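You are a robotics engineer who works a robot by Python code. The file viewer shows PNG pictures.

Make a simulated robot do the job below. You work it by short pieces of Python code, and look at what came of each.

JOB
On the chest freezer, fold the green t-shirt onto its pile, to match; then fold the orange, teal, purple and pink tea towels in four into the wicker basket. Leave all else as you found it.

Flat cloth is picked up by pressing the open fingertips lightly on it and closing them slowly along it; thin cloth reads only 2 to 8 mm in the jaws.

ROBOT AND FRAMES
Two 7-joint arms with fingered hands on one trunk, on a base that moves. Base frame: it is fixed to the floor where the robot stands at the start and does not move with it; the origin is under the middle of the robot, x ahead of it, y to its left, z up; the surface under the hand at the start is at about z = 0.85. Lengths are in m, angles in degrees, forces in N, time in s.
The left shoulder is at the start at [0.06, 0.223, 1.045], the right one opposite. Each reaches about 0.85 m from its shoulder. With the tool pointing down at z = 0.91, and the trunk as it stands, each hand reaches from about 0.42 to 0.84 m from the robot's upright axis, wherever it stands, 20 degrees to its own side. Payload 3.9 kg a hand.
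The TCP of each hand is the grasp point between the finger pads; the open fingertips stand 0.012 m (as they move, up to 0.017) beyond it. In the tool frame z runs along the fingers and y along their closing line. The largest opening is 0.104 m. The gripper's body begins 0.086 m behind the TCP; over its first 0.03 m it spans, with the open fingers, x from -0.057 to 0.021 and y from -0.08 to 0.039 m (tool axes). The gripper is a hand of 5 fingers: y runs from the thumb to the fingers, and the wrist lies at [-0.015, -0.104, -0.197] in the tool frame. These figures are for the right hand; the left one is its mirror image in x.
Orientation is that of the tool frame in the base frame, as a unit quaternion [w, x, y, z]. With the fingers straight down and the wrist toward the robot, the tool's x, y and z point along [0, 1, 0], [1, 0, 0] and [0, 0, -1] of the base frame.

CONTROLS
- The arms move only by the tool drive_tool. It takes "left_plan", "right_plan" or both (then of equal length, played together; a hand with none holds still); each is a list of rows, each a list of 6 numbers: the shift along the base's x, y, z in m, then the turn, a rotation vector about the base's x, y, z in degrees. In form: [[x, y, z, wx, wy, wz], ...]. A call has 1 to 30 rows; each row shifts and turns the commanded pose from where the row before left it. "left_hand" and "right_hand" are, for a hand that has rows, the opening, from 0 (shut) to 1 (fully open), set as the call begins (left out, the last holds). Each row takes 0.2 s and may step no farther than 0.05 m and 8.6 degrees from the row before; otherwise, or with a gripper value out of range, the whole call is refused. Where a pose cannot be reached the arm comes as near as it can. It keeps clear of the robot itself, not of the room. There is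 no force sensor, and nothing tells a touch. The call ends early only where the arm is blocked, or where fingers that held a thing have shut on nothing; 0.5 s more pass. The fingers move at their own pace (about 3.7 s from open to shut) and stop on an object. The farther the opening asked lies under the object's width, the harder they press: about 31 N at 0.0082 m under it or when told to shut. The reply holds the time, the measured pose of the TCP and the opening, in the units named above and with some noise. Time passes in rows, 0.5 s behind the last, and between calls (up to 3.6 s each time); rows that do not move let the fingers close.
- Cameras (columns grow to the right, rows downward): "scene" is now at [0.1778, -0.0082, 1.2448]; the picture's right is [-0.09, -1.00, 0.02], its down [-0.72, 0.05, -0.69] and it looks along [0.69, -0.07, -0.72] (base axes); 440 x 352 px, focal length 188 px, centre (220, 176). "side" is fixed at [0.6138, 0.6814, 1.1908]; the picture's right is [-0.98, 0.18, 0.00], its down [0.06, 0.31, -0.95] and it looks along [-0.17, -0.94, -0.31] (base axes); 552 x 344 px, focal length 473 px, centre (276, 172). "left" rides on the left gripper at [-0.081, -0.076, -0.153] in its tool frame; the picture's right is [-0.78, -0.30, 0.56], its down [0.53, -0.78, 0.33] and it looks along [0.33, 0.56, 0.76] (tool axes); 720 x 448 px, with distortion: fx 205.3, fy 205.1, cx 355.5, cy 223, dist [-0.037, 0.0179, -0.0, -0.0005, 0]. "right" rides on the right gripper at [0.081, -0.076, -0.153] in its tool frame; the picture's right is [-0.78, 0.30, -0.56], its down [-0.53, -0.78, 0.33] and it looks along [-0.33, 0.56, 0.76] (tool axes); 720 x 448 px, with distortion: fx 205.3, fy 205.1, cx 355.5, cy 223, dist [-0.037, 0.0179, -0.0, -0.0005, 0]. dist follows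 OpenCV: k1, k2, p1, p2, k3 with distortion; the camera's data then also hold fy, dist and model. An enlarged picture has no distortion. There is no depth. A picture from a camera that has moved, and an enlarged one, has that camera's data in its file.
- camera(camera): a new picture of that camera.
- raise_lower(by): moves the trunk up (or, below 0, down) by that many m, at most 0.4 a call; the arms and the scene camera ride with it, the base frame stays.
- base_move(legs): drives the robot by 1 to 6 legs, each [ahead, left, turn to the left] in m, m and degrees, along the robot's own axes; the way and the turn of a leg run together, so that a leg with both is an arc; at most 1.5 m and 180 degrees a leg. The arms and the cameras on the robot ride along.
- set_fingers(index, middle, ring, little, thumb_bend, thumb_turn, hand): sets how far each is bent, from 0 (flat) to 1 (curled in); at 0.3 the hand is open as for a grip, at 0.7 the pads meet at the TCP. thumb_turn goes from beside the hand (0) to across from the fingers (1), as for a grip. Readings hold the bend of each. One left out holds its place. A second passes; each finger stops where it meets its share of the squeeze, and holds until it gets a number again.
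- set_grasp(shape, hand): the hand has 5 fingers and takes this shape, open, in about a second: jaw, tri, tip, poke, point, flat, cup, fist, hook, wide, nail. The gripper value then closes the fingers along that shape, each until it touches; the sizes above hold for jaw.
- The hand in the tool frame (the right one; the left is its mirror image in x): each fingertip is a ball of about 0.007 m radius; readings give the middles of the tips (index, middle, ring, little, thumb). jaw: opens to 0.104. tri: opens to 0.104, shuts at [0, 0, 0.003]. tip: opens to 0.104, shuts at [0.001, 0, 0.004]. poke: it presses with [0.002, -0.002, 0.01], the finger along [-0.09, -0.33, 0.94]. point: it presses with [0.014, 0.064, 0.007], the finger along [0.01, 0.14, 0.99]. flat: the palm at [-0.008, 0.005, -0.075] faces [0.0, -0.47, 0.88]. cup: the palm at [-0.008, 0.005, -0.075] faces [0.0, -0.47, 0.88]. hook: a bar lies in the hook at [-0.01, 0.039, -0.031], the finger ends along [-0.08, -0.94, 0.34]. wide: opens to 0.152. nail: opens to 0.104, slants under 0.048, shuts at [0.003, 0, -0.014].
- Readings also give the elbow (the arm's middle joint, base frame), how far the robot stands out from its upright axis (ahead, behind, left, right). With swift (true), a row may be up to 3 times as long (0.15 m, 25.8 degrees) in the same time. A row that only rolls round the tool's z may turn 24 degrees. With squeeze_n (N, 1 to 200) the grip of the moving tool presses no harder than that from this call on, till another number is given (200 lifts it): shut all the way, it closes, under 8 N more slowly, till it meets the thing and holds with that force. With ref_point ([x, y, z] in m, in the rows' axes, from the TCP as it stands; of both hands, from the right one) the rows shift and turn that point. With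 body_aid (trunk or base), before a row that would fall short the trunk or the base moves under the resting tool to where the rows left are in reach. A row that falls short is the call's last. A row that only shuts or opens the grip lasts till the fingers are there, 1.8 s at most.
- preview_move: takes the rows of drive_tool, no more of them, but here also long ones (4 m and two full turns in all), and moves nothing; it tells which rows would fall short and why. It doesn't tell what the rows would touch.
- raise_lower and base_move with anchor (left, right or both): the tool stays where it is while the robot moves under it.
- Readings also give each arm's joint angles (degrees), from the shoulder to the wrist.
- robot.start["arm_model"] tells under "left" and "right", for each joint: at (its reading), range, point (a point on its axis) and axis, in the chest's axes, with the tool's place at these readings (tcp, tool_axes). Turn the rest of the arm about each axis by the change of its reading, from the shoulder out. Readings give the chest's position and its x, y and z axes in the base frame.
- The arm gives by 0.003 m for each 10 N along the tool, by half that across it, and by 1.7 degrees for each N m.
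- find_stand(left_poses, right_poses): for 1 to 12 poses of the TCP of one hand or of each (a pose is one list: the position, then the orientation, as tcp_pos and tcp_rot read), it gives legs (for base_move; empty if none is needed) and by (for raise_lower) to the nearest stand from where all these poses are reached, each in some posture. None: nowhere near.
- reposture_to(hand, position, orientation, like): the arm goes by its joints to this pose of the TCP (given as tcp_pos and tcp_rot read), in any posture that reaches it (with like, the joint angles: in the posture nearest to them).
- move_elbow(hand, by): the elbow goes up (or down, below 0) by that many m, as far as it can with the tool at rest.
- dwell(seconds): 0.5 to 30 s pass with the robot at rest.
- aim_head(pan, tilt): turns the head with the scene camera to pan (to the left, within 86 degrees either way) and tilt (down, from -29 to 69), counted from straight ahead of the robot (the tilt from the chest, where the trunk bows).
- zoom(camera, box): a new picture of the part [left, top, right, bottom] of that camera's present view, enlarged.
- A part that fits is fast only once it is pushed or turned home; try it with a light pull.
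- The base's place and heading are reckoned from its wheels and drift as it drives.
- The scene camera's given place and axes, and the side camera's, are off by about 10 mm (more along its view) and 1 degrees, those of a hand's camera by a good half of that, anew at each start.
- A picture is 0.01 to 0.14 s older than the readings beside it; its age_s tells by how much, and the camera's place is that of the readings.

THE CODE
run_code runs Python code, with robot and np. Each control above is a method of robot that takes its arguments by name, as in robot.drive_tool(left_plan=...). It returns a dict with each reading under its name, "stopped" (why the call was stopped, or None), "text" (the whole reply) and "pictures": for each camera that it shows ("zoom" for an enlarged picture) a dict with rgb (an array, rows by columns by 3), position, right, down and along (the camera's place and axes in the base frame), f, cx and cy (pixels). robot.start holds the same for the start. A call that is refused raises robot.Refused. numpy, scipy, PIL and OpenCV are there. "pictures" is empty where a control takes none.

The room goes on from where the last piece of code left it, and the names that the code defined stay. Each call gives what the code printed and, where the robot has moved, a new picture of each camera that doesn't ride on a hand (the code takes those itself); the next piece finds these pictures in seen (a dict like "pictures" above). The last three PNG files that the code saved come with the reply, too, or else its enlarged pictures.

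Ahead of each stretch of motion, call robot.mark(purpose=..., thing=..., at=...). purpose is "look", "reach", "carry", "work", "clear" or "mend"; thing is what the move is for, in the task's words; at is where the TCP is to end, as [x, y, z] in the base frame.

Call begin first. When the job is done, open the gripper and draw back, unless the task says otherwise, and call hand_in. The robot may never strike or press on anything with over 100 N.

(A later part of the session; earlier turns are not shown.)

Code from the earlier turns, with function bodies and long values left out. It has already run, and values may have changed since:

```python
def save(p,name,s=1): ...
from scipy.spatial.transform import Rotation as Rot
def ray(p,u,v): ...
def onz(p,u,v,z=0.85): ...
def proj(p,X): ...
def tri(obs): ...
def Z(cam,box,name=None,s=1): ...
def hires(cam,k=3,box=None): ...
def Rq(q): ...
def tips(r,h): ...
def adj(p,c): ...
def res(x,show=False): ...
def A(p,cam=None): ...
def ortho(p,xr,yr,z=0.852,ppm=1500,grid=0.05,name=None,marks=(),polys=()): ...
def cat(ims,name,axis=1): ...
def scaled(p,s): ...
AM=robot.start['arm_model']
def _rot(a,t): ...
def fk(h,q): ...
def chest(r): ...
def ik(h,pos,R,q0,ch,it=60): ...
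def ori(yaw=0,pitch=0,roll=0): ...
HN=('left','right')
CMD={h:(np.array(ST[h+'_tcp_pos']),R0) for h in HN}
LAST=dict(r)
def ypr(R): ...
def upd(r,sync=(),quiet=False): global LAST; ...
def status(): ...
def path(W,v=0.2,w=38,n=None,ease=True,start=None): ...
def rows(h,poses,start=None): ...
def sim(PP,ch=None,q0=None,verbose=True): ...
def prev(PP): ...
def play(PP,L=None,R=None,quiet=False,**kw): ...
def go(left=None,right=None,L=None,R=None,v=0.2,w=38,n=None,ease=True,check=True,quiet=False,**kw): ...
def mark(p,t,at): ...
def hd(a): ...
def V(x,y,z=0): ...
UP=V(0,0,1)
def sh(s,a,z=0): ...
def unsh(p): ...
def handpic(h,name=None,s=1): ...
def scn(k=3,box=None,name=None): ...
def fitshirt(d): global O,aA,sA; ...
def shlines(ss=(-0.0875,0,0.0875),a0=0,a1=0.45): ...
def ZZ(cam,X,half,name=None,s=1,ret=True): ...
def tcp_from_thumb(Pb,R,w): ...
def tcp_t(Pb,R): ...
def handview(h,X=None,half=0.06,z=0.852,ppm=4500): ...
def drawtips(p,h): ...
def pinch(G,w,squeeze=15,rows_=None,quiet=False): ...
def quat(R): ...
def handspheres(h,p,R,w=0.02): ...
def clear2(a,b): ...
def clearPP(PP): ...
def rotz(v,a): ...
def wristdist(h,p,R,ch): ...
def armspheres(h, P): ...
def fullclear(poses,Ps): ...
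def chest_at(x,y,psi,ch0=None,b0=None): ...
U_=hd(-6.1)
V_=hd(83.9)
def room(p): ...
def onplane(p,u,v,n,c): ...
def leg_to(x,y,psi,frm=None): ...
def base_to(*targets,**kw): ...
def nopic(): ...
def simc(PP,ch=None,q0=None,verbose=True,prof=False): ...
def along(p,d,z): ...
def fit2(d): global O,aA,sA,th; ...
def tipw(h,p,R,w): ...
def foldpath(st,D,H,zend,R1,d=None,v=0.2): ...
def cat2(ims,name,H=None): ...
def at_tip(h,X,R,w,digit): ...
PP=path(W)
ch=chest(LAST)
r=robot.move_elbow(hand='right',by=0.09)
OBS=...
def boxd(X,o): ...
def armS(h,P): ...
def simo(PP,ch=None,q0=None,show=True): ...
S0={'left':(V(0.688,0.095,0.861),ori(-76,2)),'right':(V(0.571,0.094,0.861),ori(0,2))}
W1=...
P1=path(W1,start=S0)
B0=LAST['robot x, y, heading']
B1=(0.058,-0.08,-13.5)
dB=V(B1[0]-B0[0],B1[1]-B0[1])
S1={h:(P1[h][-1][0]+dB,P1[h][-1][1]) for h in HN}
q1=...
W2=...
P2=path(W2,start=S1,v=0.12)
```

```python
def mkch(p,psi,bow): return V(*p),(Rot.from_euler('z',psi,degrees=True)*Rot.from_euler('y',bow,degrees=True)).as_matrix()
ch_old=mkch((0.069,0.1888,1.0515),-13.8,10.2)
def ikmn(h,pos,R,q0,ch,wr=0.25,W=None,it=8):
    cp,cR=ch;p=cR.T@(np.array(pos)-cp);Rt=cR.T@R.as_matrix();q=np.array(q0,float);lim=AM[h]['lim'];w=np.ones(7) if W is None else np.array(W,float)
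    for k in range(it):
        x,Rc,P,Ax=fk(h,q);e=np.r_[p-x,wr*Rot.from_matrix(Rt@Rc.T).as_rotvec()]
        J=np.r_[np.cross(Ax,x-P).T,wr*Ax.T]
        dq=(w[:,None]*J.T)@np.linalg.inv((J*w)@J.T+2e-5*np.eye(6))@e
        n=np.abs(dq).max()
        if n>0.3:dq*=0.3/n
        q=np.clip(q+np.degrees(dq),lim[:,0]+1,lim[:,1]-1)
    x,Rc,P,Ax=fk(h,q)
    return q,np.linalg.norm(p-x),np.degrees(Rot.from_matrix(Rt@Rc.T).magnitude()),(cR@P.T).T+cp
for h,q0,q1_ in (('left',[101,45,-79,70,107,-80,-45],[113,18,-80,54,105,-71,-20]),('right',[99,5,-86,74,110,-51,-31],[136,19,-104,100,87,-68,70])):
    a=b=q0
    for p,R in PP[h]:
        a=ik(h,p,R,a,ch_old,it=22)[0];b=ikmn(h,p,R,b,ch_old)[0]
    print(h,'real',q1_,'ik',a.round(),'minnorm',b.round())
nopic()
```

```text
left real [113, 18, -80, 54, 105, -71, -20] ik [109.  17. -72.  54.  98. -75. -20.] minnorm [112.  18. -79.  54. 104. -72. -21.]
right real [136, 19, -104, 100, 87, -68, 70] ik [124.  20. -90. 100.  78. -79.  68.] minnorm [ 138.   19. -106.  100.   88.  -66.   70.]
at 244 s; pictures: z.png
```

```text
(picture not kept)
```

```python
def cabd(X):
    u=X[:,:3]@U_;v=X[:,:3]@V_
    Q=np.c_[u-0.34,v+0.57,1.10-X[:,2]];return (np.linalg.norm(np.maximum(Q,0),axis=1)+np.minimum(Q.max(1),0)-X[:,3]).min()
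def simo(PP,ch=None,q0=None,show=2):
    ch=ch or chest(LAST);q={h:np.array((q0 or {}).get(h,LAST[h+'_joint angles']),float) for h in HN};n=len(next(iter(PP.values())))
    for i in range(n):
        poses={h:PP[h][i] if h in PP else CMD[h] for h in HN};Ps={};s=''
        for h in HN:
            q[h],e,a,Ps[h]=ikmn(h,*poses[h],q[h],ch,it=14)
            if h not in PP: continue
            S_=armS(h,Ps[h]);dd={k:boxd(S_,o).min() for k,o in OBS.items()};dd['cab']=cabd(S_);k=min(dd,key=dd.get)
            c,r_=handspheres(h,*poses[h]);hb=boxd(np.c_[c,r_],OBS['basket']).min()
            mg=np.minimum(q[h]-AM[h]['lim'][:,0],AM[h]['lim'][:,1]-q[h])
            s+=f" | {h[0]} e{e:.3f} wd{wristdist(h,*poses[h],ch):.3f} m{mg.min():.0f}(j{mg.argmin()+1}) elb{np.round(Ps[h][3],2)} {k} {dd[k]:.3f} hb{hb:.3f}"
        if show and (i%show==show-1 or i==n-1): print(i,f'c{fullclear(poses,Ps):.3f}',s)
    return q
Wd={h:[(S0[h][0],S0[h][1])] for h in HN};q1=simo(path(Wd),show=9)
W1={'left':[(V(0.70,0.06,0.895),ori(-75,10)),(V(0.775,-0.135,0.91),ori(-66,28))],'right':[(V(0.581,0.055,0.895),ori(0,6)),(V(0.657,-0.155,0.91),ori(0,14))]}
P1=path(W1,start=S0);q1=simo(P1,q0=q1,show=4)
for Bm in [(0.056,-0.03,-13.5),(0.058,-0.08,-13.5)]:
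    B1=(0.06,-0.082,-49);dB=V(Bm[0]-B0[0],Bm[1]-B0[1])
    S1={h:(P1[h][-1][0]+dB,P1[h][-1][1]) for h in HN};print(S1['left'][0],S1['right'][0]);qq=q1
    for f in np.linspace(0,1,7):
        b=np.array(Bm)*(1-f)+np.array(B1)*f
        qq=simo({h:[S1[h]] for h in HN},chest_at(*b),qq,show=1 if round(f*6)%2==0 else 0)
    W2={'left':[(V(0.802,-0.50,0.93),ori(-62,30)),(V(0.816,-0.595,0.925),ori(-60,32)),(V(0.819,-0.615,0.908),ori(-60,33))],'right':[(V(0.683,-0.515,0.935),ori(-5,22)),(V(0.697,-0.607,0.925),ori(-12,30)),(V(0.699,-0.627,0.908),ori(-14,32))]}
    P2=path(W2,start=S1,v=0.12);q2=simo(P2,chest_at(*B1),qq,show=3)
nopic()
```

```text
2 c0.038  | l e0.000 wd0.517 m39(j1) elb[0.51 0.46 1.02] top 0.052 hb0.486 | r e0.000 wd0.403 m35(j1) elb[ 0.36 -0.21  1.05] top 0.084 hb0.425
3 c0.062  | l e0.000 wd0.553 m42(j1) elb[0.52 0.4  1.02] top 0.050 hb0.412 | r e0.000 wd0.402 m34(j1) elb[ 0.3  -0.28  1.04] top 0.090 hb0.335
7 c0.064  | l e0.000 wd0.621 m14(j4) elb[0.5  0.25 0.98] top 0.037 hb0.321 | r e0.000 wd0.450 m39(j1) elb[ 0.26 -0.33  1.  ] basket 0.079 hb0.228
[ 0.7849 -0.3574  0.91  ] [ 0.6669 -0.3774  0.91  ]
0 c0.064  | l e0.000 wd0.621 m14(j4) elb[0.51 0.03 0.98] top 0.030 hb0.177 | r e0.000 wd0.450 m39(j1) elb[ 0.27 -0.55  1.  ] basket 0.026 hb0.053
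0 c0.064  | l e0.000 wd0.561 m43(j1) elb[0.57 0.08 1.01] top 0.027 hb0.177 | r e0.000 wd0.490 m40(j1) elb[ 0.26 -0.54  1.02] cab 0.032 hb0.053
0 c0.064  | l e0.000 wd0.508 m34(j1) elb[0.59 0.09 1.02] top 0.014 hb0.177 | r e0.000 wd0.535 m30(j2) elb[ 0.25 -0.52  1.02] cab 0.044 hb0.053
0 c0.064  | l e0.000 wd0.464 m25(j1) elb[0.6  0.09 0.99] top 0.013 hb0.177 | r e0.000 wd0.580 m9(j2) elb[ 0.23 -0.48  1.02] dresser 0.062 hb0.053
2 c0.063  | l e0.000 wd0.489 m26(j1) elb[0.61 0.04 1.01] top 0.013 hb0.143 | r e0.000 wd0.587 m12(j2) elb[ 0.22 -0.49  1.01] bowls 0.058 hb0.025
5 c0.061  | l e0.000 wd0.524 m30(j1) elb[ 0.61 -0.02  1.03] top 0.013 hb0.107 | r e0.000 wd0.599 m14(j2) elb[ 0.22 -0.5   1.  ] bowls 0.052 hb0.043
8 c0.057  | l e0.000 wd0.565 m34(j3) elb[ 0.61 -0.1   1.03] top 0.013 hb0.096 | r e0.000 wd0.611 m15(j2) elb[ 0.22 -0.51  0.99] bowls 0.046 hb0.063
11 c0.051  | l e0.000 wd0.604 m27(j4) elb[ 0.59 -0.17  1.  ] top 0.013 hb0.097 | r e0.000 wd0.621 m14(j4) elb[ 0.22 -0.51  0.97] basket 0.024 hb0.058
12 c0.051  | l e0.000 wd0.608 m25(j4) elb[ 0.58 -0.18  0.99] top 0.013 hb0.091 | r e0.000 wd0.621 m14(j4) elb[ 0.22 -0.51  0.97] basket 0.016 hb0.048
[ 0.7869 -0.4074  0.91  ] [ 0.6689 -0.4274  0.91  ]
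0 c0.064  | l e0.000 wd0.621 m14(j4) elb[ 0.52 -0.02  0.98] top 0.027 hb0.143 | r e0.000 wd0.450 m39(j1) elb[ 0.27 -0.6   1.  ] basket 0.019 hb0.015
0 c0.064  | l e0.000 wd0.571 m43(j2) elb[0.57 0.03 1.  ] top 0.024 hb0.143 | r e0.000 wd0.495 m41(j1) elb[ 0.26 -0.58  1.02] cab 0.017 hb0.015
0 c0.064  | l e0.000 wd0.524 m36(j1) elb[0.6  0.04 1.02] top 0.014 hb0.143 | r e0.000 wd0.542 m32(j2) elb[ 0.24 -0.54  1.02] cab 0.031 hb0.015
0 c0.064  | l e0.000 wd0.486 m27(j1) elb[0.61 0.05 1.01] top 0.013 hb0.143 | r e0.000 wd0.591 m11(j2) elb[ 0.23 -0.49  1.01] bowls 0.058 hb0.015
2 c0.062  | l e0.000 wd0.514 m29(j1) elb[ 0.61 -0.    1.02] top 0.013 hb0.114 | r e0.000 wd0.598 m13(j2) elb[ 0.22 -0.5   1.01] bowls 0.055 hb0.035
5 c0.058  | l e0.000 wd0.552 m32(j3) elb[ 0.61 -0.07  1.03] top 0.013 hb0.096 | r e0.000 wd0.608 m15(j2) elb[ 0.22 -0.51  1.  ] bowls 0.049 hb0.057
8 c0.052  | l e0.000 wd0.594 m33(j4) elb[ 0.59 -0.15  1.01] top 0.013 hb0.100 | r e0.000 wd0.619 m14(j2) elb[ 0.22 -0.51  0.98] basket 0.035 hb0.070
10 c0.051  | l e0.000 wd0.608 m25(j4) elb[ 0.58 -0.18  0.99] top 0.013 hb0.091 | r e0.000 wd0.621 m14(j4) elb[ 0.22 -0.51  0.97] basket 0.017 hb0.048
at 244 s; pictures: z.png
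```

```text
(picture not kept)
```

```python
for h,q0,q1_,p0_,R_ in (('left',[113,18,-80,54,105,-71,-20],[108,16,-44,70,76,-92,-10],V(0.695,0.078,1.015),ori(-72,2)),('right',[136,19,-104,100,87,-68,70],[122,18,-67,108,70,-102,70],V(0.555,0.085,1.015),ori(0,2))):
    b=q0
    for f in np.linspace(0,1,11):
        c_=mkch(V(0.0687,0.1881,1.0514)*(1-f)+V(0.1215,0.1749,0.9356)*f,-13.7,10.2+11*f)
        b,e,a,P=ikmn(h,p0_-UP*0.102*f,R_,b,c_)
    print(h,'real',q1_,'minnorm',b.round(),P[3].round(3))
    print('  home',np.round(AM[h]['at']))
nopic()
```

```text
left real [108, 16, -44, 70, 76, -92, -10] minnorm [124.  25. -78.  71. 103. -72. -10.] [0.525 0.428 0.997]
  home [ 97.  62. -56. 126.  74. -98.  57.]
right real [122, 18, -67, 108, 70, -102, 70] minnorm [149.  21. -98. 107.  88. -74.  75.] [ 0.32  -0.207  1.113]
  home [ 111.   44.  -73.  120. -107.   98. -108.]
at 244 s; pictures: z.png
```

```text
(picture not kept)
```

```python
def ride(poses,b0,b1):
    Rz=Rot.from_euler('z',b1[2]-b0[2],degrees=True)
    return {h:(Rz.apply(poses[h][0]-V(b0[0],b0[1]))+V(b1[0],b1[1]),Rz*poses[h][1]) for h in poses}
Ba=(0.046,0.28,-46);B1=(0.06,-0.082,-46)
Sa=ride(CMD,B0,Ba);print({h:(Sa[h][0],ypr(Sa[h][1]).round()) for h in HN})
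cha=chest_at(*Ba)
S0={'left':(V(0.688,0.095,0.861),ori(-76,2)),'right':(V(0.571,0.094,0.861),ori(5,2))}
Pa=path({h:[(S0[h][0]+UP*0.05,S0[h][1]),S0[h]] for h in HN},start=Sa);q1=simo(Pa,cha,show=4)
W1={'left':[(V(0.70,0.06,0.895),ori(-75,8)),(V(0.77,-0.075,0.91),ori(-68,18))],'right':[(V(0.581,0.055,0.895),ori(4,6)),(V(0.652,-0.095,0.91),ori(0,12))]}
P1=path(W1,start=S0);q1=simo(P1,cha,q1,show=4)
S1=ride({h:P1[h][-1] for h in HN},Ba,B1);print(S1['left'][0],S1['right'][0])
simo({h:[S1[h]] for h in HN},chest_at(*B1),q1)
W2={'left':[(V(0.80,-0.50,0.93),ori(-62,26)),(V(0.816,-0.595,0.925),ori(-58,32)),(V(0.819,-0.615,0.908),ori(-57,34))],'right':[(V(0.681,-0.515,0.935),ori(-5,18)),(V(0.697,-0.607,0.925),ori(-12,25)),(V(0.699,-0.627,0.908),ori(-14,27))]}
P2=path(W2,start=S1,v=0.12);q2=simo(P2,chest_at(*B1),q1,show=3)
nopic()
```

```text
{'left': (array([ 0.5319, -0.1674,  0.9124]), array([-104.,    2.,   -0.])), 'right': (array([ 0.4166, -0.0866,  0.9124]), array([-33.,   2.,   0.]))}
3 c0.041  | l e0.000 wd0.485 m30(j1) elb[0.59 0.37 1.03] top 0.025 hb0.339 | r e0.000 wd0.461 m27(j2) elb[ 0.16 -0.17  1.07] top 0.181 hb0.332
7 c0.046  | l e0.000 wd0.466 m25(j1) elb[0.59 0.45 1.01] top 0.025 hb0.450 | r e0.000 wd0.512 m15(j2) elb[ 0.21 -0.12  1.06] top 0.151 hb0.420
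11 c0.039  | l e0.000 wd0.454 m23(j1) elb[0.58 0.48 1.  ] top 0.025 hb0.487 | r e0.000 wd0.531 m12(j2) elb[ 0.22 -0.11  1.04] top 0.131 hb0.432
13 c0.039  | l e0.000 wd0.438 m27(j1) elb[0.58 0.49 0.98] top 0.025 hb0.486 | r e0.000 wd0.517 m13(j2) elb[ 0.23 -0.12  1.02] top 0.110 hb0.416
3 c0.057  | l e0.000 wd0.484 m30(j1) elb[0.59 0.42 1.01] top 0.025 hb0.419 | r e0.000 wd0.541 m20(j2) elb[ 0.2  -0.15  1.02] top 0.114 hb0.341
6 c0.063  | l e0.000 wd0.537 m35(j1) elb[0.6  0.35 1.01] top 0.025 hb0.367 | r e0.000 wd0.590 m17(j2) elb[ 0.22 -0.14  1.  ] top 0.093 hb0.280
[ 0.784 -0.437  0.91 ] [ 0.666 -0.457  0.91 ]
0 c0.063  | l e0.000 wd0.537 m35(j1) elb[ 0.61 -0.01  1.01] top 0.013 hb0.131 | r e0.000 wd0.590 m17(j2) elb[ 0.23 -0.51  1.  ] bowls 0.050 hb0.016
2 c0.055  | l e0.000 wd0.554 m36(j1) elb[ 0.61 -0.05  1.02] top 0.013 hb0.112 | r e0.000 wd0.602 m17(j2) elb[ 0.23 -0.51  1.01] bowls 0.050 hb0.048
5 c0.047  | l e0.000 wd0.590 m35(j4) elb[ 0.59 -0.12  1.01] top 0.013 hb0.101 | r e0.000 wd0.615 m17(j2) elb[ 0.23 -0.51  0.99] basket 0.044 hb0.071
8 c0.043  | l e0.000 wd0.614 m20(j4) elb[ 0.57 -0.18  0.99] top 0.013 hb0.087 | r e0.000 wd0.621 m14(j4) elb[ 0.23 -0.51  0.97] basket 0.022 hb0.060
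at 244 s; pictures: z.png
```

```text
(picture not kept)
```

```python
mark('reach','green t-shirt, folded edge',(0.688,0.085,0.87))
base_to(Ba)
print(LAST['left_elbow'],LAST['right_elbow'],LAST['stands out'])
hv={'left':(V(0.688,0.084,0.905),ori(-76,2)),'right':(V(0.561,0.094,0.905),ori(5,2))}
PP=path({h:[(CMD[h][0]*0.5+hv[h][0]*0.5+UP*0.01,None),hv[h]] for h in HN})
PP=path({h:[hv[h]] for h in HN});simo(PP,show=4)
play(PP)
print(LAST['left_elbow'],LAST['right_elbow'])
cat2([handview('left',z=0.868,half=0.07),handview('right',z=0.865,half=0.07)],'o.png')
cat2([handpic('left'),handpic('right')],'h.png')
```

```text
L [ 0.5361 -0.1646  0.9118] err mm [0. 0. 0.] ypr [-103.8    1.9   -0.3] w 0.038 tipz [0.9018 0.9018 0.9012] q [135, 25, -97, 70, 119, -62, -14]
R [ 0.4204 -0.0851  0.9113] err mm [0. 0. 0.] ypr [-32.4   2.    0.2] w 0.0374 tipz [0.9008 0.9002 0.9003] q [140, 22, -87, 108, 82, -83, 75]
t 246.2 base [0.0452, 0.2787, -45.9] chest [0.1005, 0.2245, 0.9362] bow 21.1
[0.564, 0.239, 1.047] [0.078, -0.223, 1.073] [0.73, 0.45, 0.42, 0.38]
3 c0.032  | l e0.000 wd0.485 m29(j1) elb[0.59 0.35 1.04] top 0.025 hb0.315 | r e0.000 wd0.445 m32(j2) elb[ 0.15 -0.19  1.07] top 0.180 hb0.319
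7 c0.034  | l e0.000 wd0.457 m23(j1) elb[0.58 0.46 1.01] top 0.025 hb0.458 | r e0.000 wd0.509 m16(j2) elb[ 0.21 -0.13  1.05] top 0.139 hb0.421
8 c0.034  | l e0.000 wd0.457 m23(j1) elb[0.58 0.47 1.01] top 0.025 hb0.476 | r e0.000 wd0.518 m14(j2) elb[ 0.22 -0.12  1.05] top 0.134 hb0.429
INFO: ["left joints allow a turn about the tool's z of: [90.0, -160.0]", "right joints allow a turn about the tool's z of: [30.0, -60.0]"]
L [0.6885 0.0853 0.905 ] err mm [0.5 1.3 0. ] ypr [-76.    2.    0.2] w 0.038 tipz [0.895  0.8952 0.8944] q [147, 66, -104, 95, 106, -68, -1]
R [0.5607 0.0942 0.9051] err mm [-0.3  0.2  0.1] ypr [5.  1.9 0.2] w 0.0374 tipz [0.8946 0.894  0.8941] q [137, -8, -86, 78, 91, -64, 41]
t 249.1 base [0.0451, 0.2788, -45.9] chest [0.1016, 0.2265, 0.9355] bow 21.1
[0.58, 0.47, 1.006] [0.211, -0.117, 1.065]
at 249 s; pictures: scene, side, o.png, h.png
```

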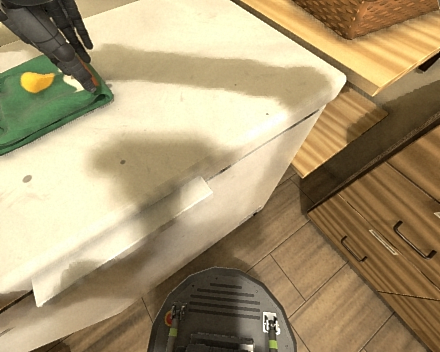

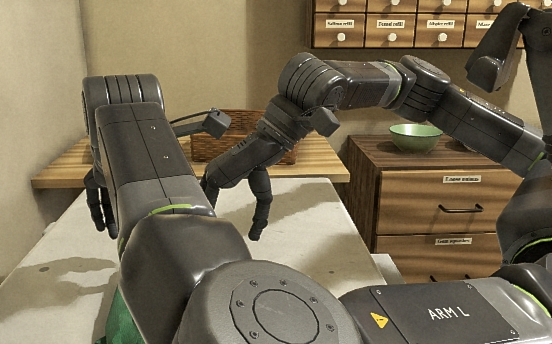

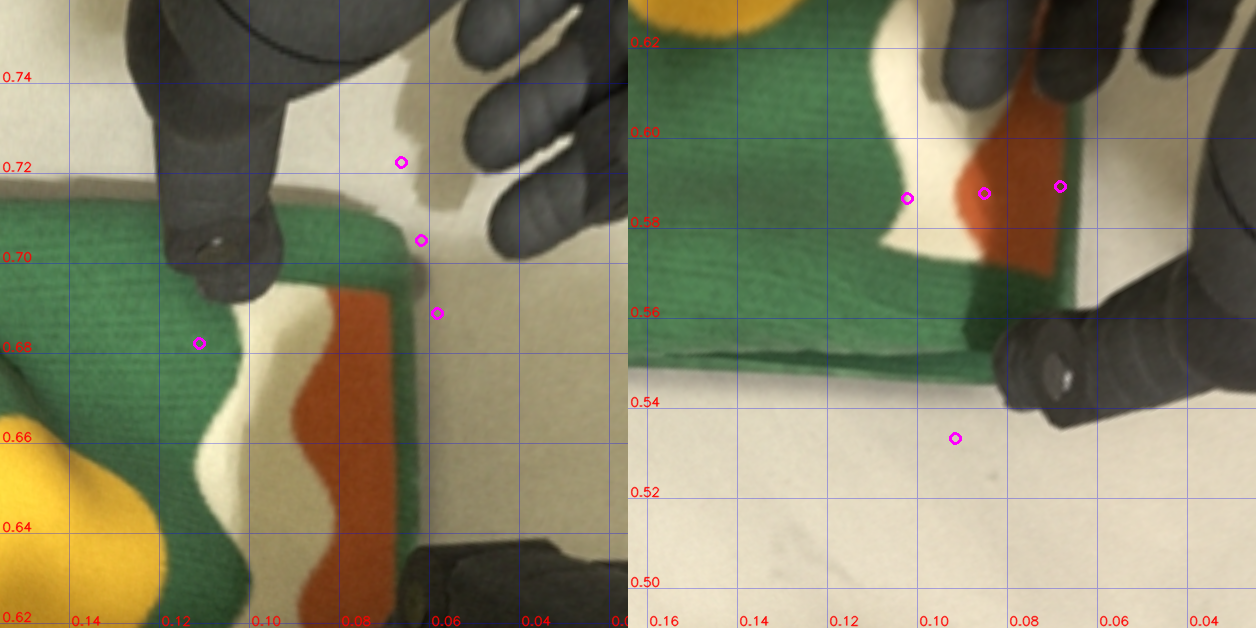

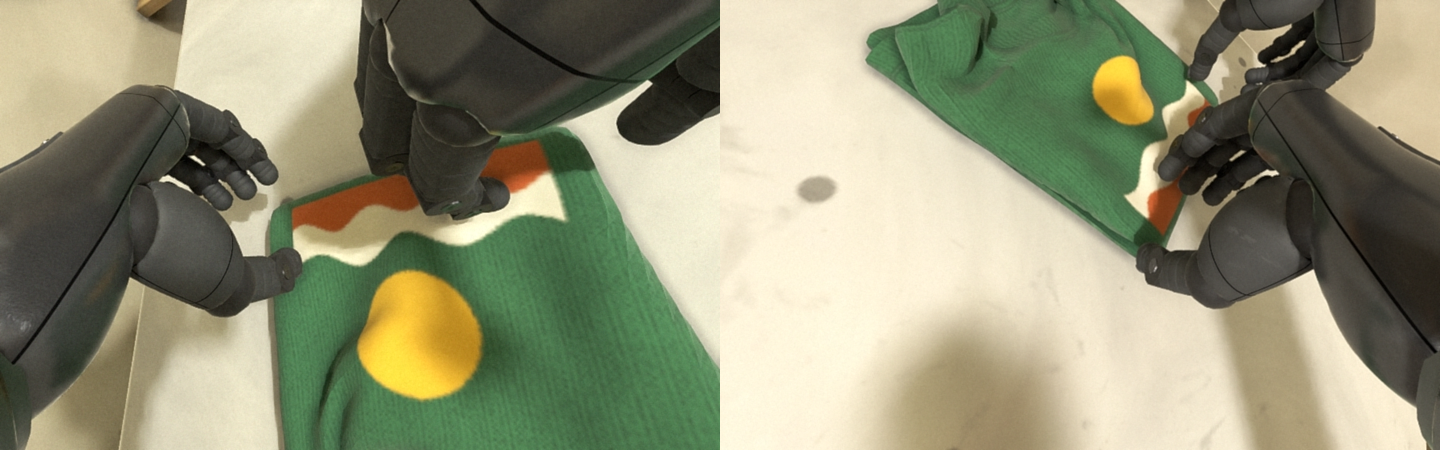

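```python
go(left=[(V(0.688,0.079,0.875),ori(-76,0)),(V(0.688,0.078,0.8612),ori(-76,-1))],right=[(V(0.562,0.086,0.875),ori(5,4)),(V(0.562,0.085,0.8612),ori(5,5))],v=0.08)
pinch({'left':-hd(-76)*0.010,'right':hd(5)*0.008},0.038,squeeze=24)
cat2([ZZ('left',np.array(LAST['left_tcp_pos']),0.05),ZZ('right',np.array(LAST['right_tcp_pos']),0.05)],'h.png')
ZZ('scene',V(0.6,0.12,0.865),0.1,'c.png',2);print(LAST['left_elbow'],LAST['right_elbow'])
```

```text
INFO: ["left joints allow a turn about the tool's z of: [100.0, -170.0]", "right joints allow a turn about the tool's z of: [40.0, -80.0]"]
L [0.6873 0.079  0.8665] err mm [-0.7  1.   5.3] ypr [-75.9  -0.8   0.3] w 0.0389 tipz [0.8552 0.8554 0.8565] q [144, 65, -107, 96, 104, -65, 0]
R [0.5614 0.0862 0.8654] err mm [-0.6  1.2  4.2] ypr [5.1 5.4 0.1] w 0.0377 tipz [0.8565 0.8559 0.8527] q [133, -5, -90, 85, 82, -58, 48]
t 250.4 base [0.0451, 0.2788, -45.9] chest [0.099, 0.2279, 0.9376] bow 20.8
INFO: ["left joints allow a turn about the tool's z of: [100.0, -170.0]", "right joints allow a turn about the tool's z of: [30.0, -70.0]"]
L [0.6848 0.0891 0.8665] err mm [-0.8  1.4  5.3] ypr [-76.   -1.1   0.1] w 0.0009 tipz [0.8557 0.8548 0.8577] q [144, 67, -107, 97, 104, -66, 0]
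R [0.5686 0.0865 0.8663] err mm [-1.4  0.8  5.1] ypr [5.1 5.3 0. ] w 0.007 tipz [0.8572 0.8568 0.8551] q [133, -6, -90, 82, 83, -58, 46]
t 252.8 base [0.0451, 0.2788, -45.9] chest [0.0987, 0.2278, 0.9372] bow 20.8
[0.581, 0.471, 0.999] [0.212, -0.131, 1.045]
at 253 s; pictures: scene, side, h.png, c.png
```

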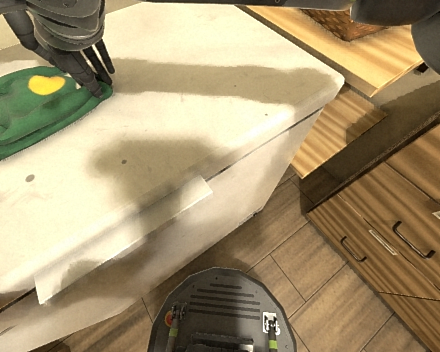

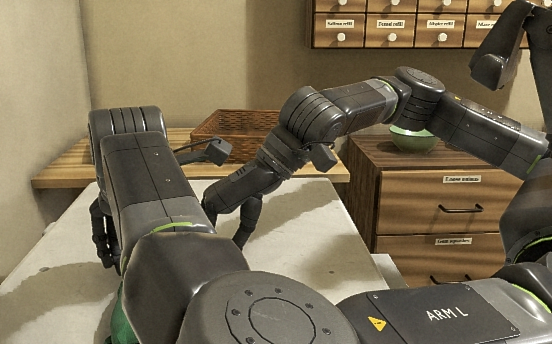

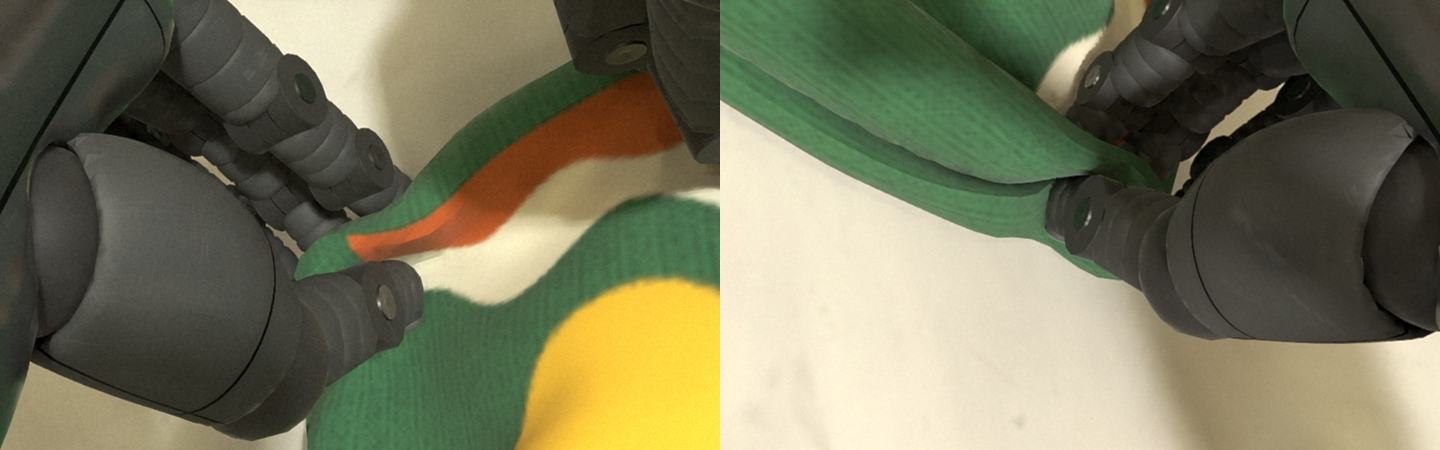

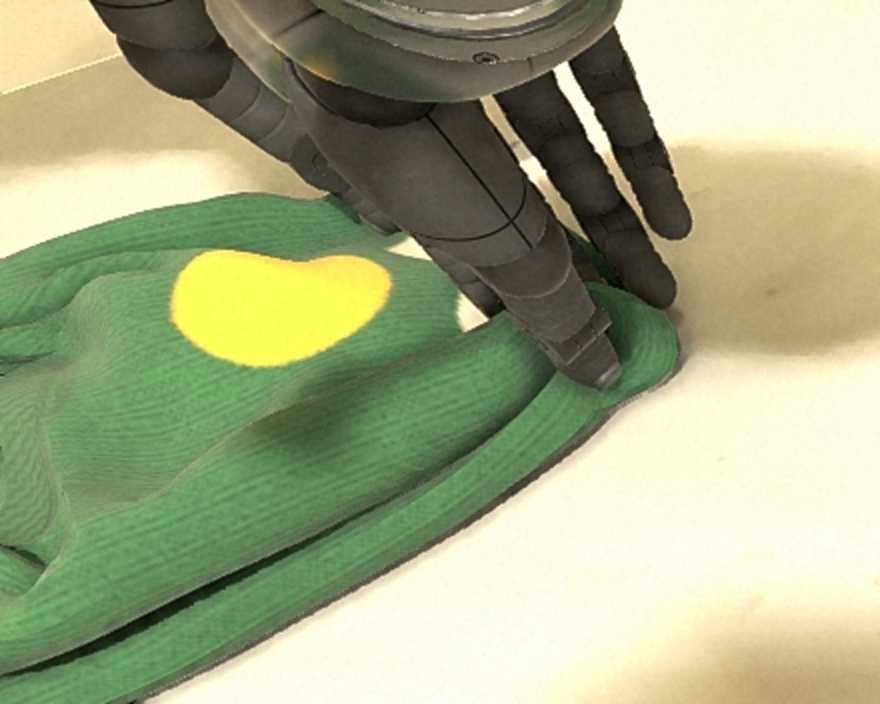

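```python
mark('carry','green t-shirt to its pile',(0.82,-0.615,0.91))
W1={'left':[(V(0.692,0.075,0.887),ori(-76,3)),(V(0.718,0.015,0.90),ori(-73,10)),(V(0.765,-0.08,0.905),ori(-68,18))],'right':[(V(0.576,0.070,0.887),ori(5,6)),(V(0.603,0.0,0.90),ori(5,9)),(V(0.651,-0.102,0.905),ori(5,12))]}
P1=path(W1,v=0.13);simo(P1,show=4)
play(P1);print(LAST['left_elbow'],LAST['right_elbow'])
cat2([handpic('left'),handpic('right')],'h.png')
ZZ('scene',V(0.68,0.0,0.865),0.15,'c.png',2)
r1=handpic('right');ortho(r1,(0.55,0.85),(-0.15,0.15),0.865,2000,0.02,'o.png');
```

```text
3 c0.056  | l e0.000 wd0.475 m28(j1) elb[0.59 0.44 1.01] top 0.027 hb0.439 | r e0.000 wd0.528 m20(j2) elb[ 0.2  -0.15  1.04] top 0.132 hb0.357
7 c0.063  | l e0.000 wd0.518 m34(j1) elb[0.6  0.38 1.02] top 0.027 hb0.380 | r e0.000 wd0.573 m21(j2) elb[ 0.21 -0.16  1.01] top 0.107 hb0.286
9 c0.064  | l e0.000 wd0.537 m36(j1) elb[0.6  0.35 1.02] top 0.027 hb0.360 | r e0.000 wd0.594 m18(j2) elb[ 0.22 -0.15  1.  ] top 0.095 hb0.261
INFO: ["left joints allow a turn about the tool's z of: [50.0, -120.0]", "right joints allow a turn about the tool's z of: [60.0, -30.0]"]
L [ 0.7652 -0.079   0.9054] err mm [0.2 1.  0.4] ypr [-68.   18.    0.1] w 0.0 tipz [0.8952 0.8939 0.8918] q [136, 46, -106, 72, 102, -43, 4]
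R [ 0.6508 -0.1016  0.9062] err mm [-0.2  0.4  1.2] ypr [ 5.3 12.   0.2] w 0.0078 tipz [0.8988 0.8986 0.8982] q [125, -4, -82, 49, 93, -56, 4]
t 255.7 base [0.0452, 0.2788, -45.9] chest [0.1019, 0.2251, 0.935] bow 21.2
[0.597, 0.353, 1.019] [0.213, -0.152, 1.003]
at 257 s; pictures: scene, side, h.png, c.png, o.png
```

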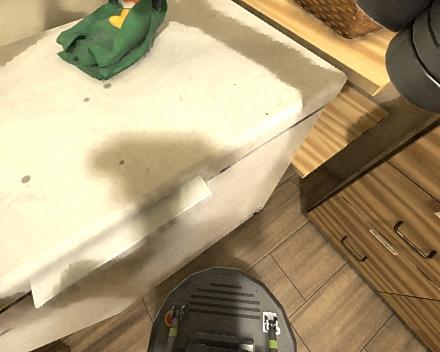

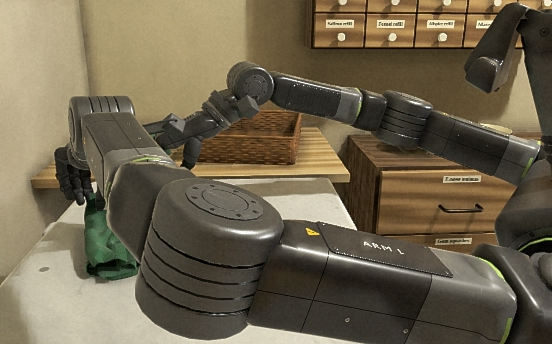

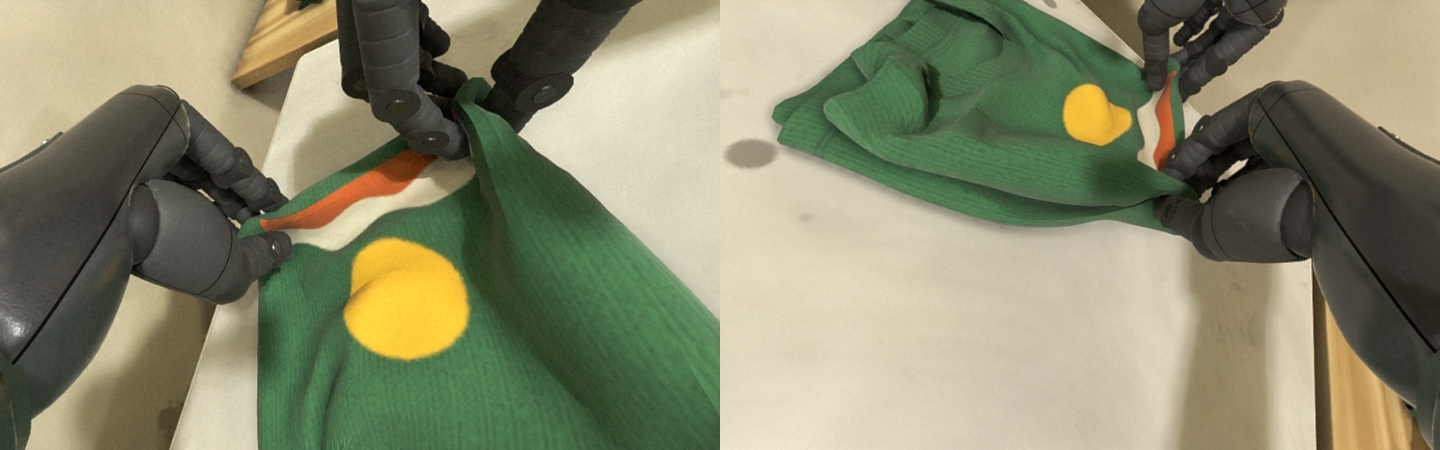

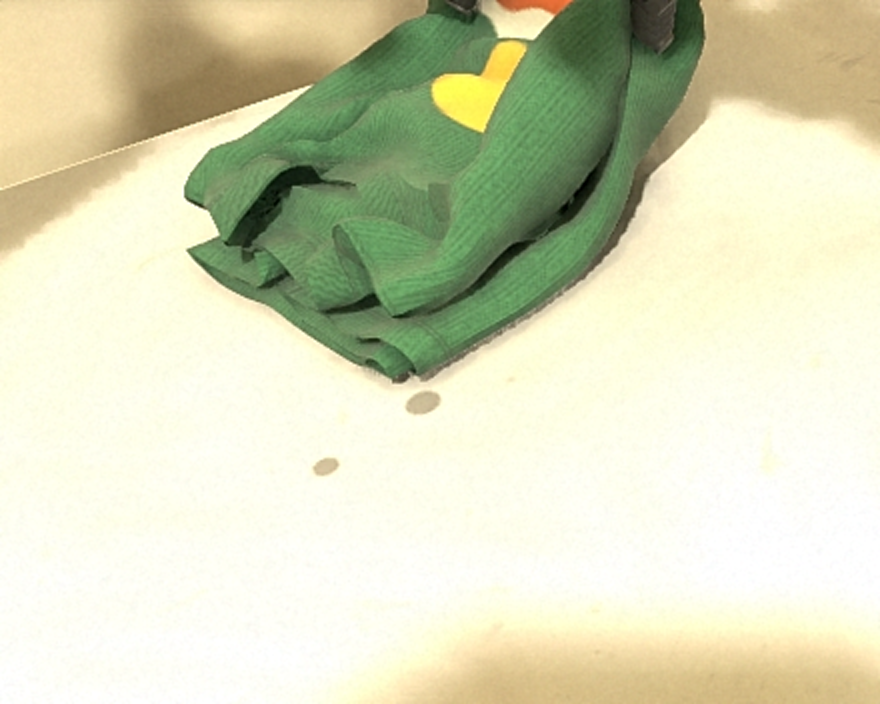

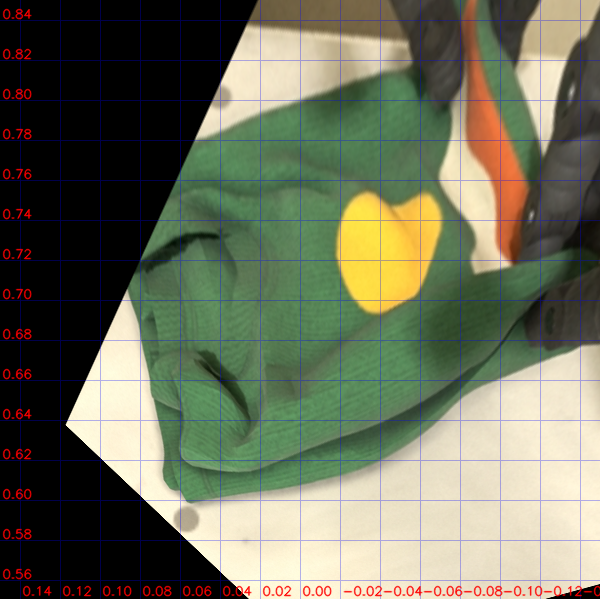

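```python
go(left=[(V(0.777,-0.092,0.922),ori(-66,20))],right=[(V(0.661,-0.112,0.922),ori(3,14))],v=0.12,quiet=True)
base_to((0.055,0.03,-46))
print(LAST['left_elbow'],LAST['right_elbow'])
cat2([handpic('left'),handpic('right')],'h.png')
c1=scn(3,None,'c.png')
save(A(hires('side',2,None),'side'),'s.png')
```

```text
INFO: ["left joints allow a turn about the tool's z of: [50.0, -110.0]", "right joints allow a turn about the tool's z of: [50.0, -20.0]"]
L [ 0.7852 -0.3446  0.9225] err mm [0. 0. 0.] ypr [-66.   20.    0.1] w 0.0 tipz [0.9124 0.9111 0.9084] q [136, 44, -105, 68, 101, -42, 5]
R [ 0.669  -0.3647  0.9227] err mm [0. 0. 0.] ypr [ 3.  13.8 -0. ] w 0.0078 tipz [0.9158 0.9157 0.9147] q [126, -6, -81, 45, 92, -55, 4]
t 261.5 base [0.0534, 0.0258, -46.0] chest [0.1099, -0.0282, 0.935] bow 21.2
[0.604, 0.086, 1.023] [0.226, -0.397, 1.009]
at 262 s; pictures: scene, side, h.png, c.png, s.png
```

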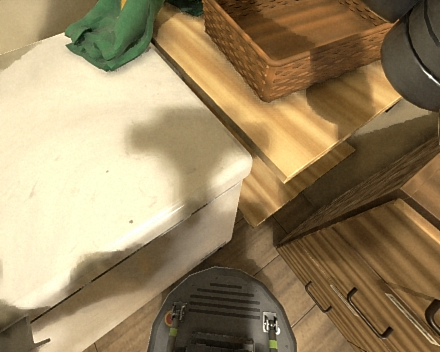

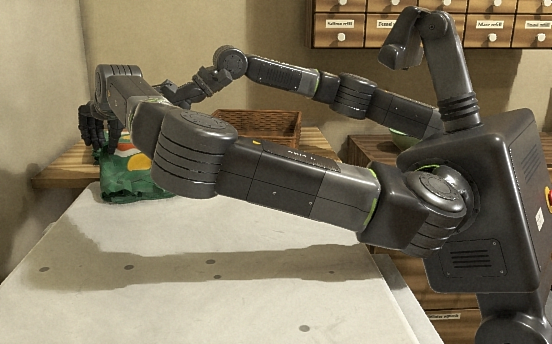

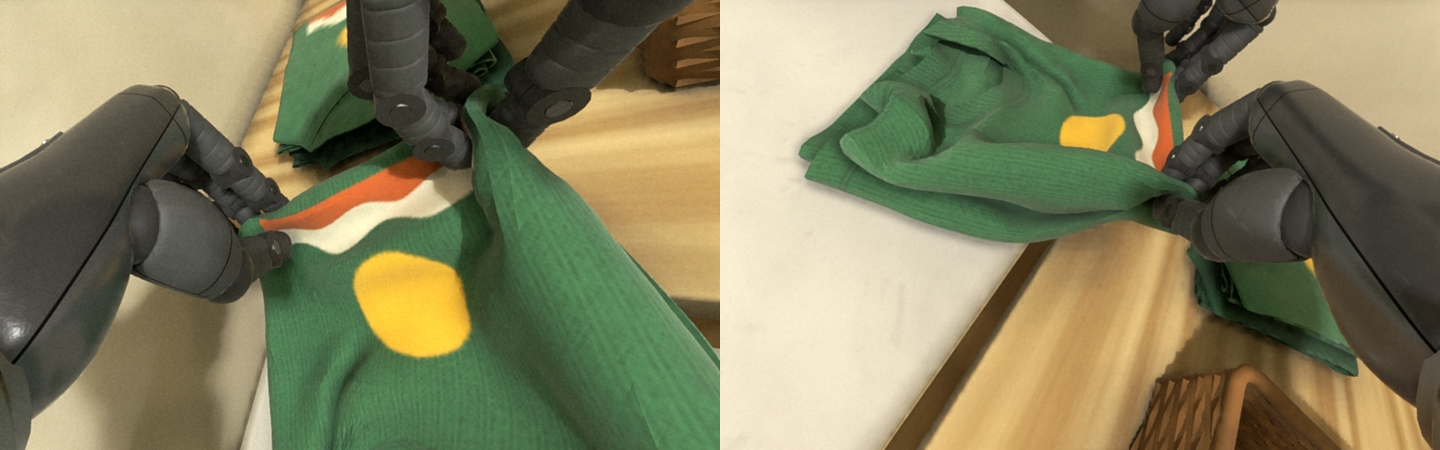

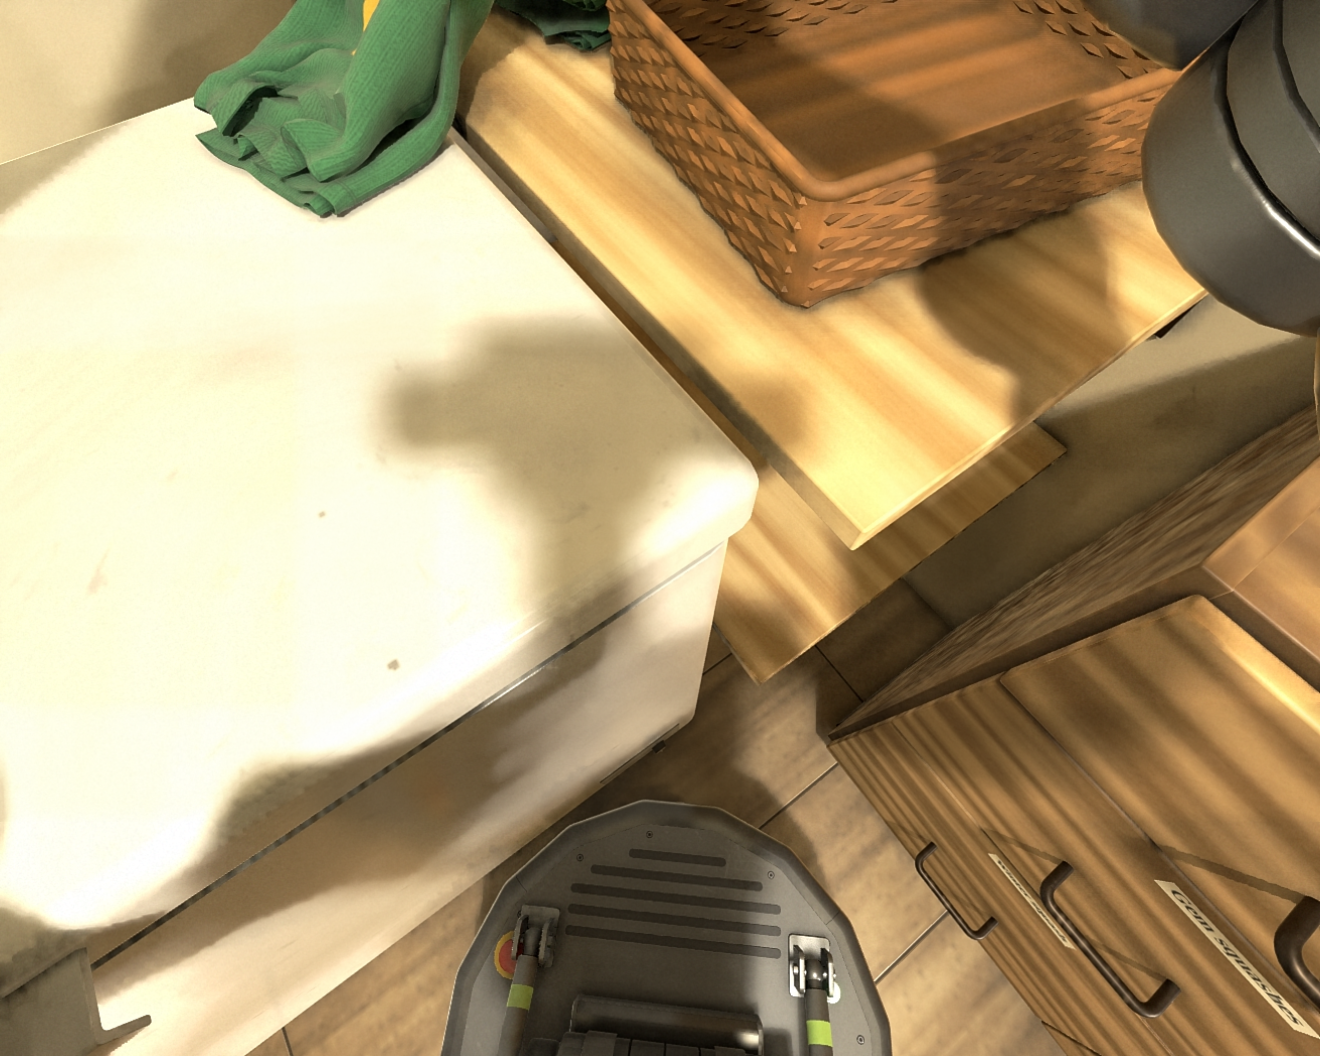

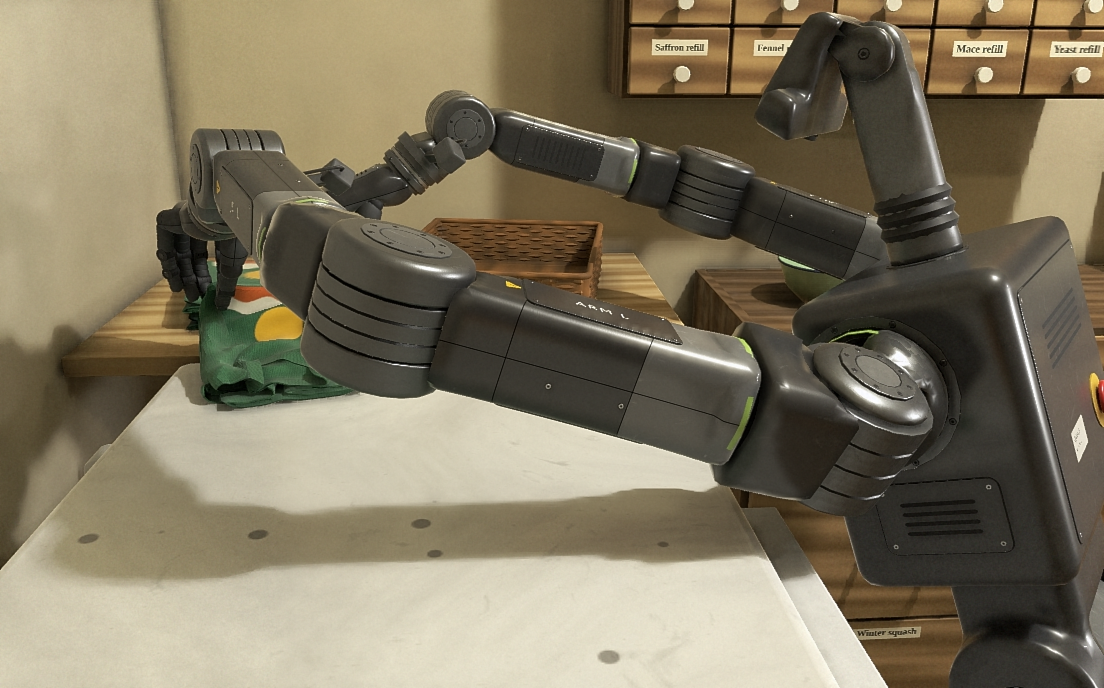

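```python
b=V(*LAST['robot x, y, heading'][:2]);print('base room',room(b))
for n,(u,v,z) in dict(frz_corner=(752,470,0.85),shelf_corner=(862,535,0.85),lowshelf=(762,680,0.42),dresser_floor=(832,745,0.0),dresser_top=(1203,568,0.82),frz_floor=(693,718,0.03),basket_nl_base=(808,305,0.85),basket_nl_rim=(822,192,0.92),basket_fl_base=(616,95,0.85)).items():
    X=onz(c1,u,v,z);print(n,X,room(X))
for u,v in [(645,800),(760,835),(845,905),(888,1000),(565,828),(505,885),(455,975)]:
    print([np.round(np.linalg.norm((onz(c1,u,v,z)-b)[:2]),3) for z in (0.2,0.25,0.3)],np.degrees(np.arctan2(*(onz(c1,u,v,0.25)-b)[1::-1])).round())
upd(robot.aim_head(pan=8,tilt=14),quiet=True)
c2=scn(3,None,'c2.png')
r1=ZZ('right',V(0.7,-0.5,0.87),0.13);l1=ZZ('left',V(0.79,-0.52,0.88),0.13)
cat2([ortho(q_,(0.56,0.92),(-0.7,-0.36),0.885,1600,0.02) for q_ in (c2,r1,l1)],'o.png')
```

```text
base room [0.0504 0.0313 0.    ]
frz_corner [ 0.3203 -0.2778  0.85  ] [ 0.348  -0.2422  0.85  ]
shelf_corner [ 0.2637 -0.2902  0.85  ] [ 0.2931 -0.2606  0.85  ]
lowshelf [ 0.2679 -0.3135  0.42  ] [ 0.2997 -0.2832  0.42  ]
dresser_floor [ 0.1257 -0.4254  0.    ] [ 0.1702 -0.4097  0.    ]
dresser_top [ 0.1477 -0.4157  0.82  ] [ 0.191  -0.3977  0.82  ]
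frz_floor [ 0.3193 -0.267   0.03  ] [ 0.3459 -0.2316  0.03  ]
basket_nl_base [ 0.3756 -0.3765  0.85  ] [ 0.4135 -0.3345  0.85  ]
basket_nl_rim [ 0.3758 -0.3644  0.92  ] [ 0.4124 -0.3224  0.92  ]
basket_fl_base [ 0.6106 -0.429   0.85  ] [ 0.6528 -0.3616  0.85  ]
[np.float64(0.263), np.float64(0.262), np.float64(0.262)] -35.0
[np.float64(0.254), np.float64(0.253), np.float64(0.252)] -70.0
[np.float64(0.272), np.float64(0.265), np.float64(0.259)] -98.0
[np.float64(0.275), np.float64(0.263), np.float64(0.252)] -119.0
[np.float64(0.265), np.float64(0.262), np.float64(0.259)] -11.0
[np.float64(0.266), np.float64(0.259), np.float64(0.253)] 10.0
[np.float64(0.272), np.float64(0.26), np.float64(0.248)] 33.0
at 263 s; pictures: scene, side, c2.png, o.png
```

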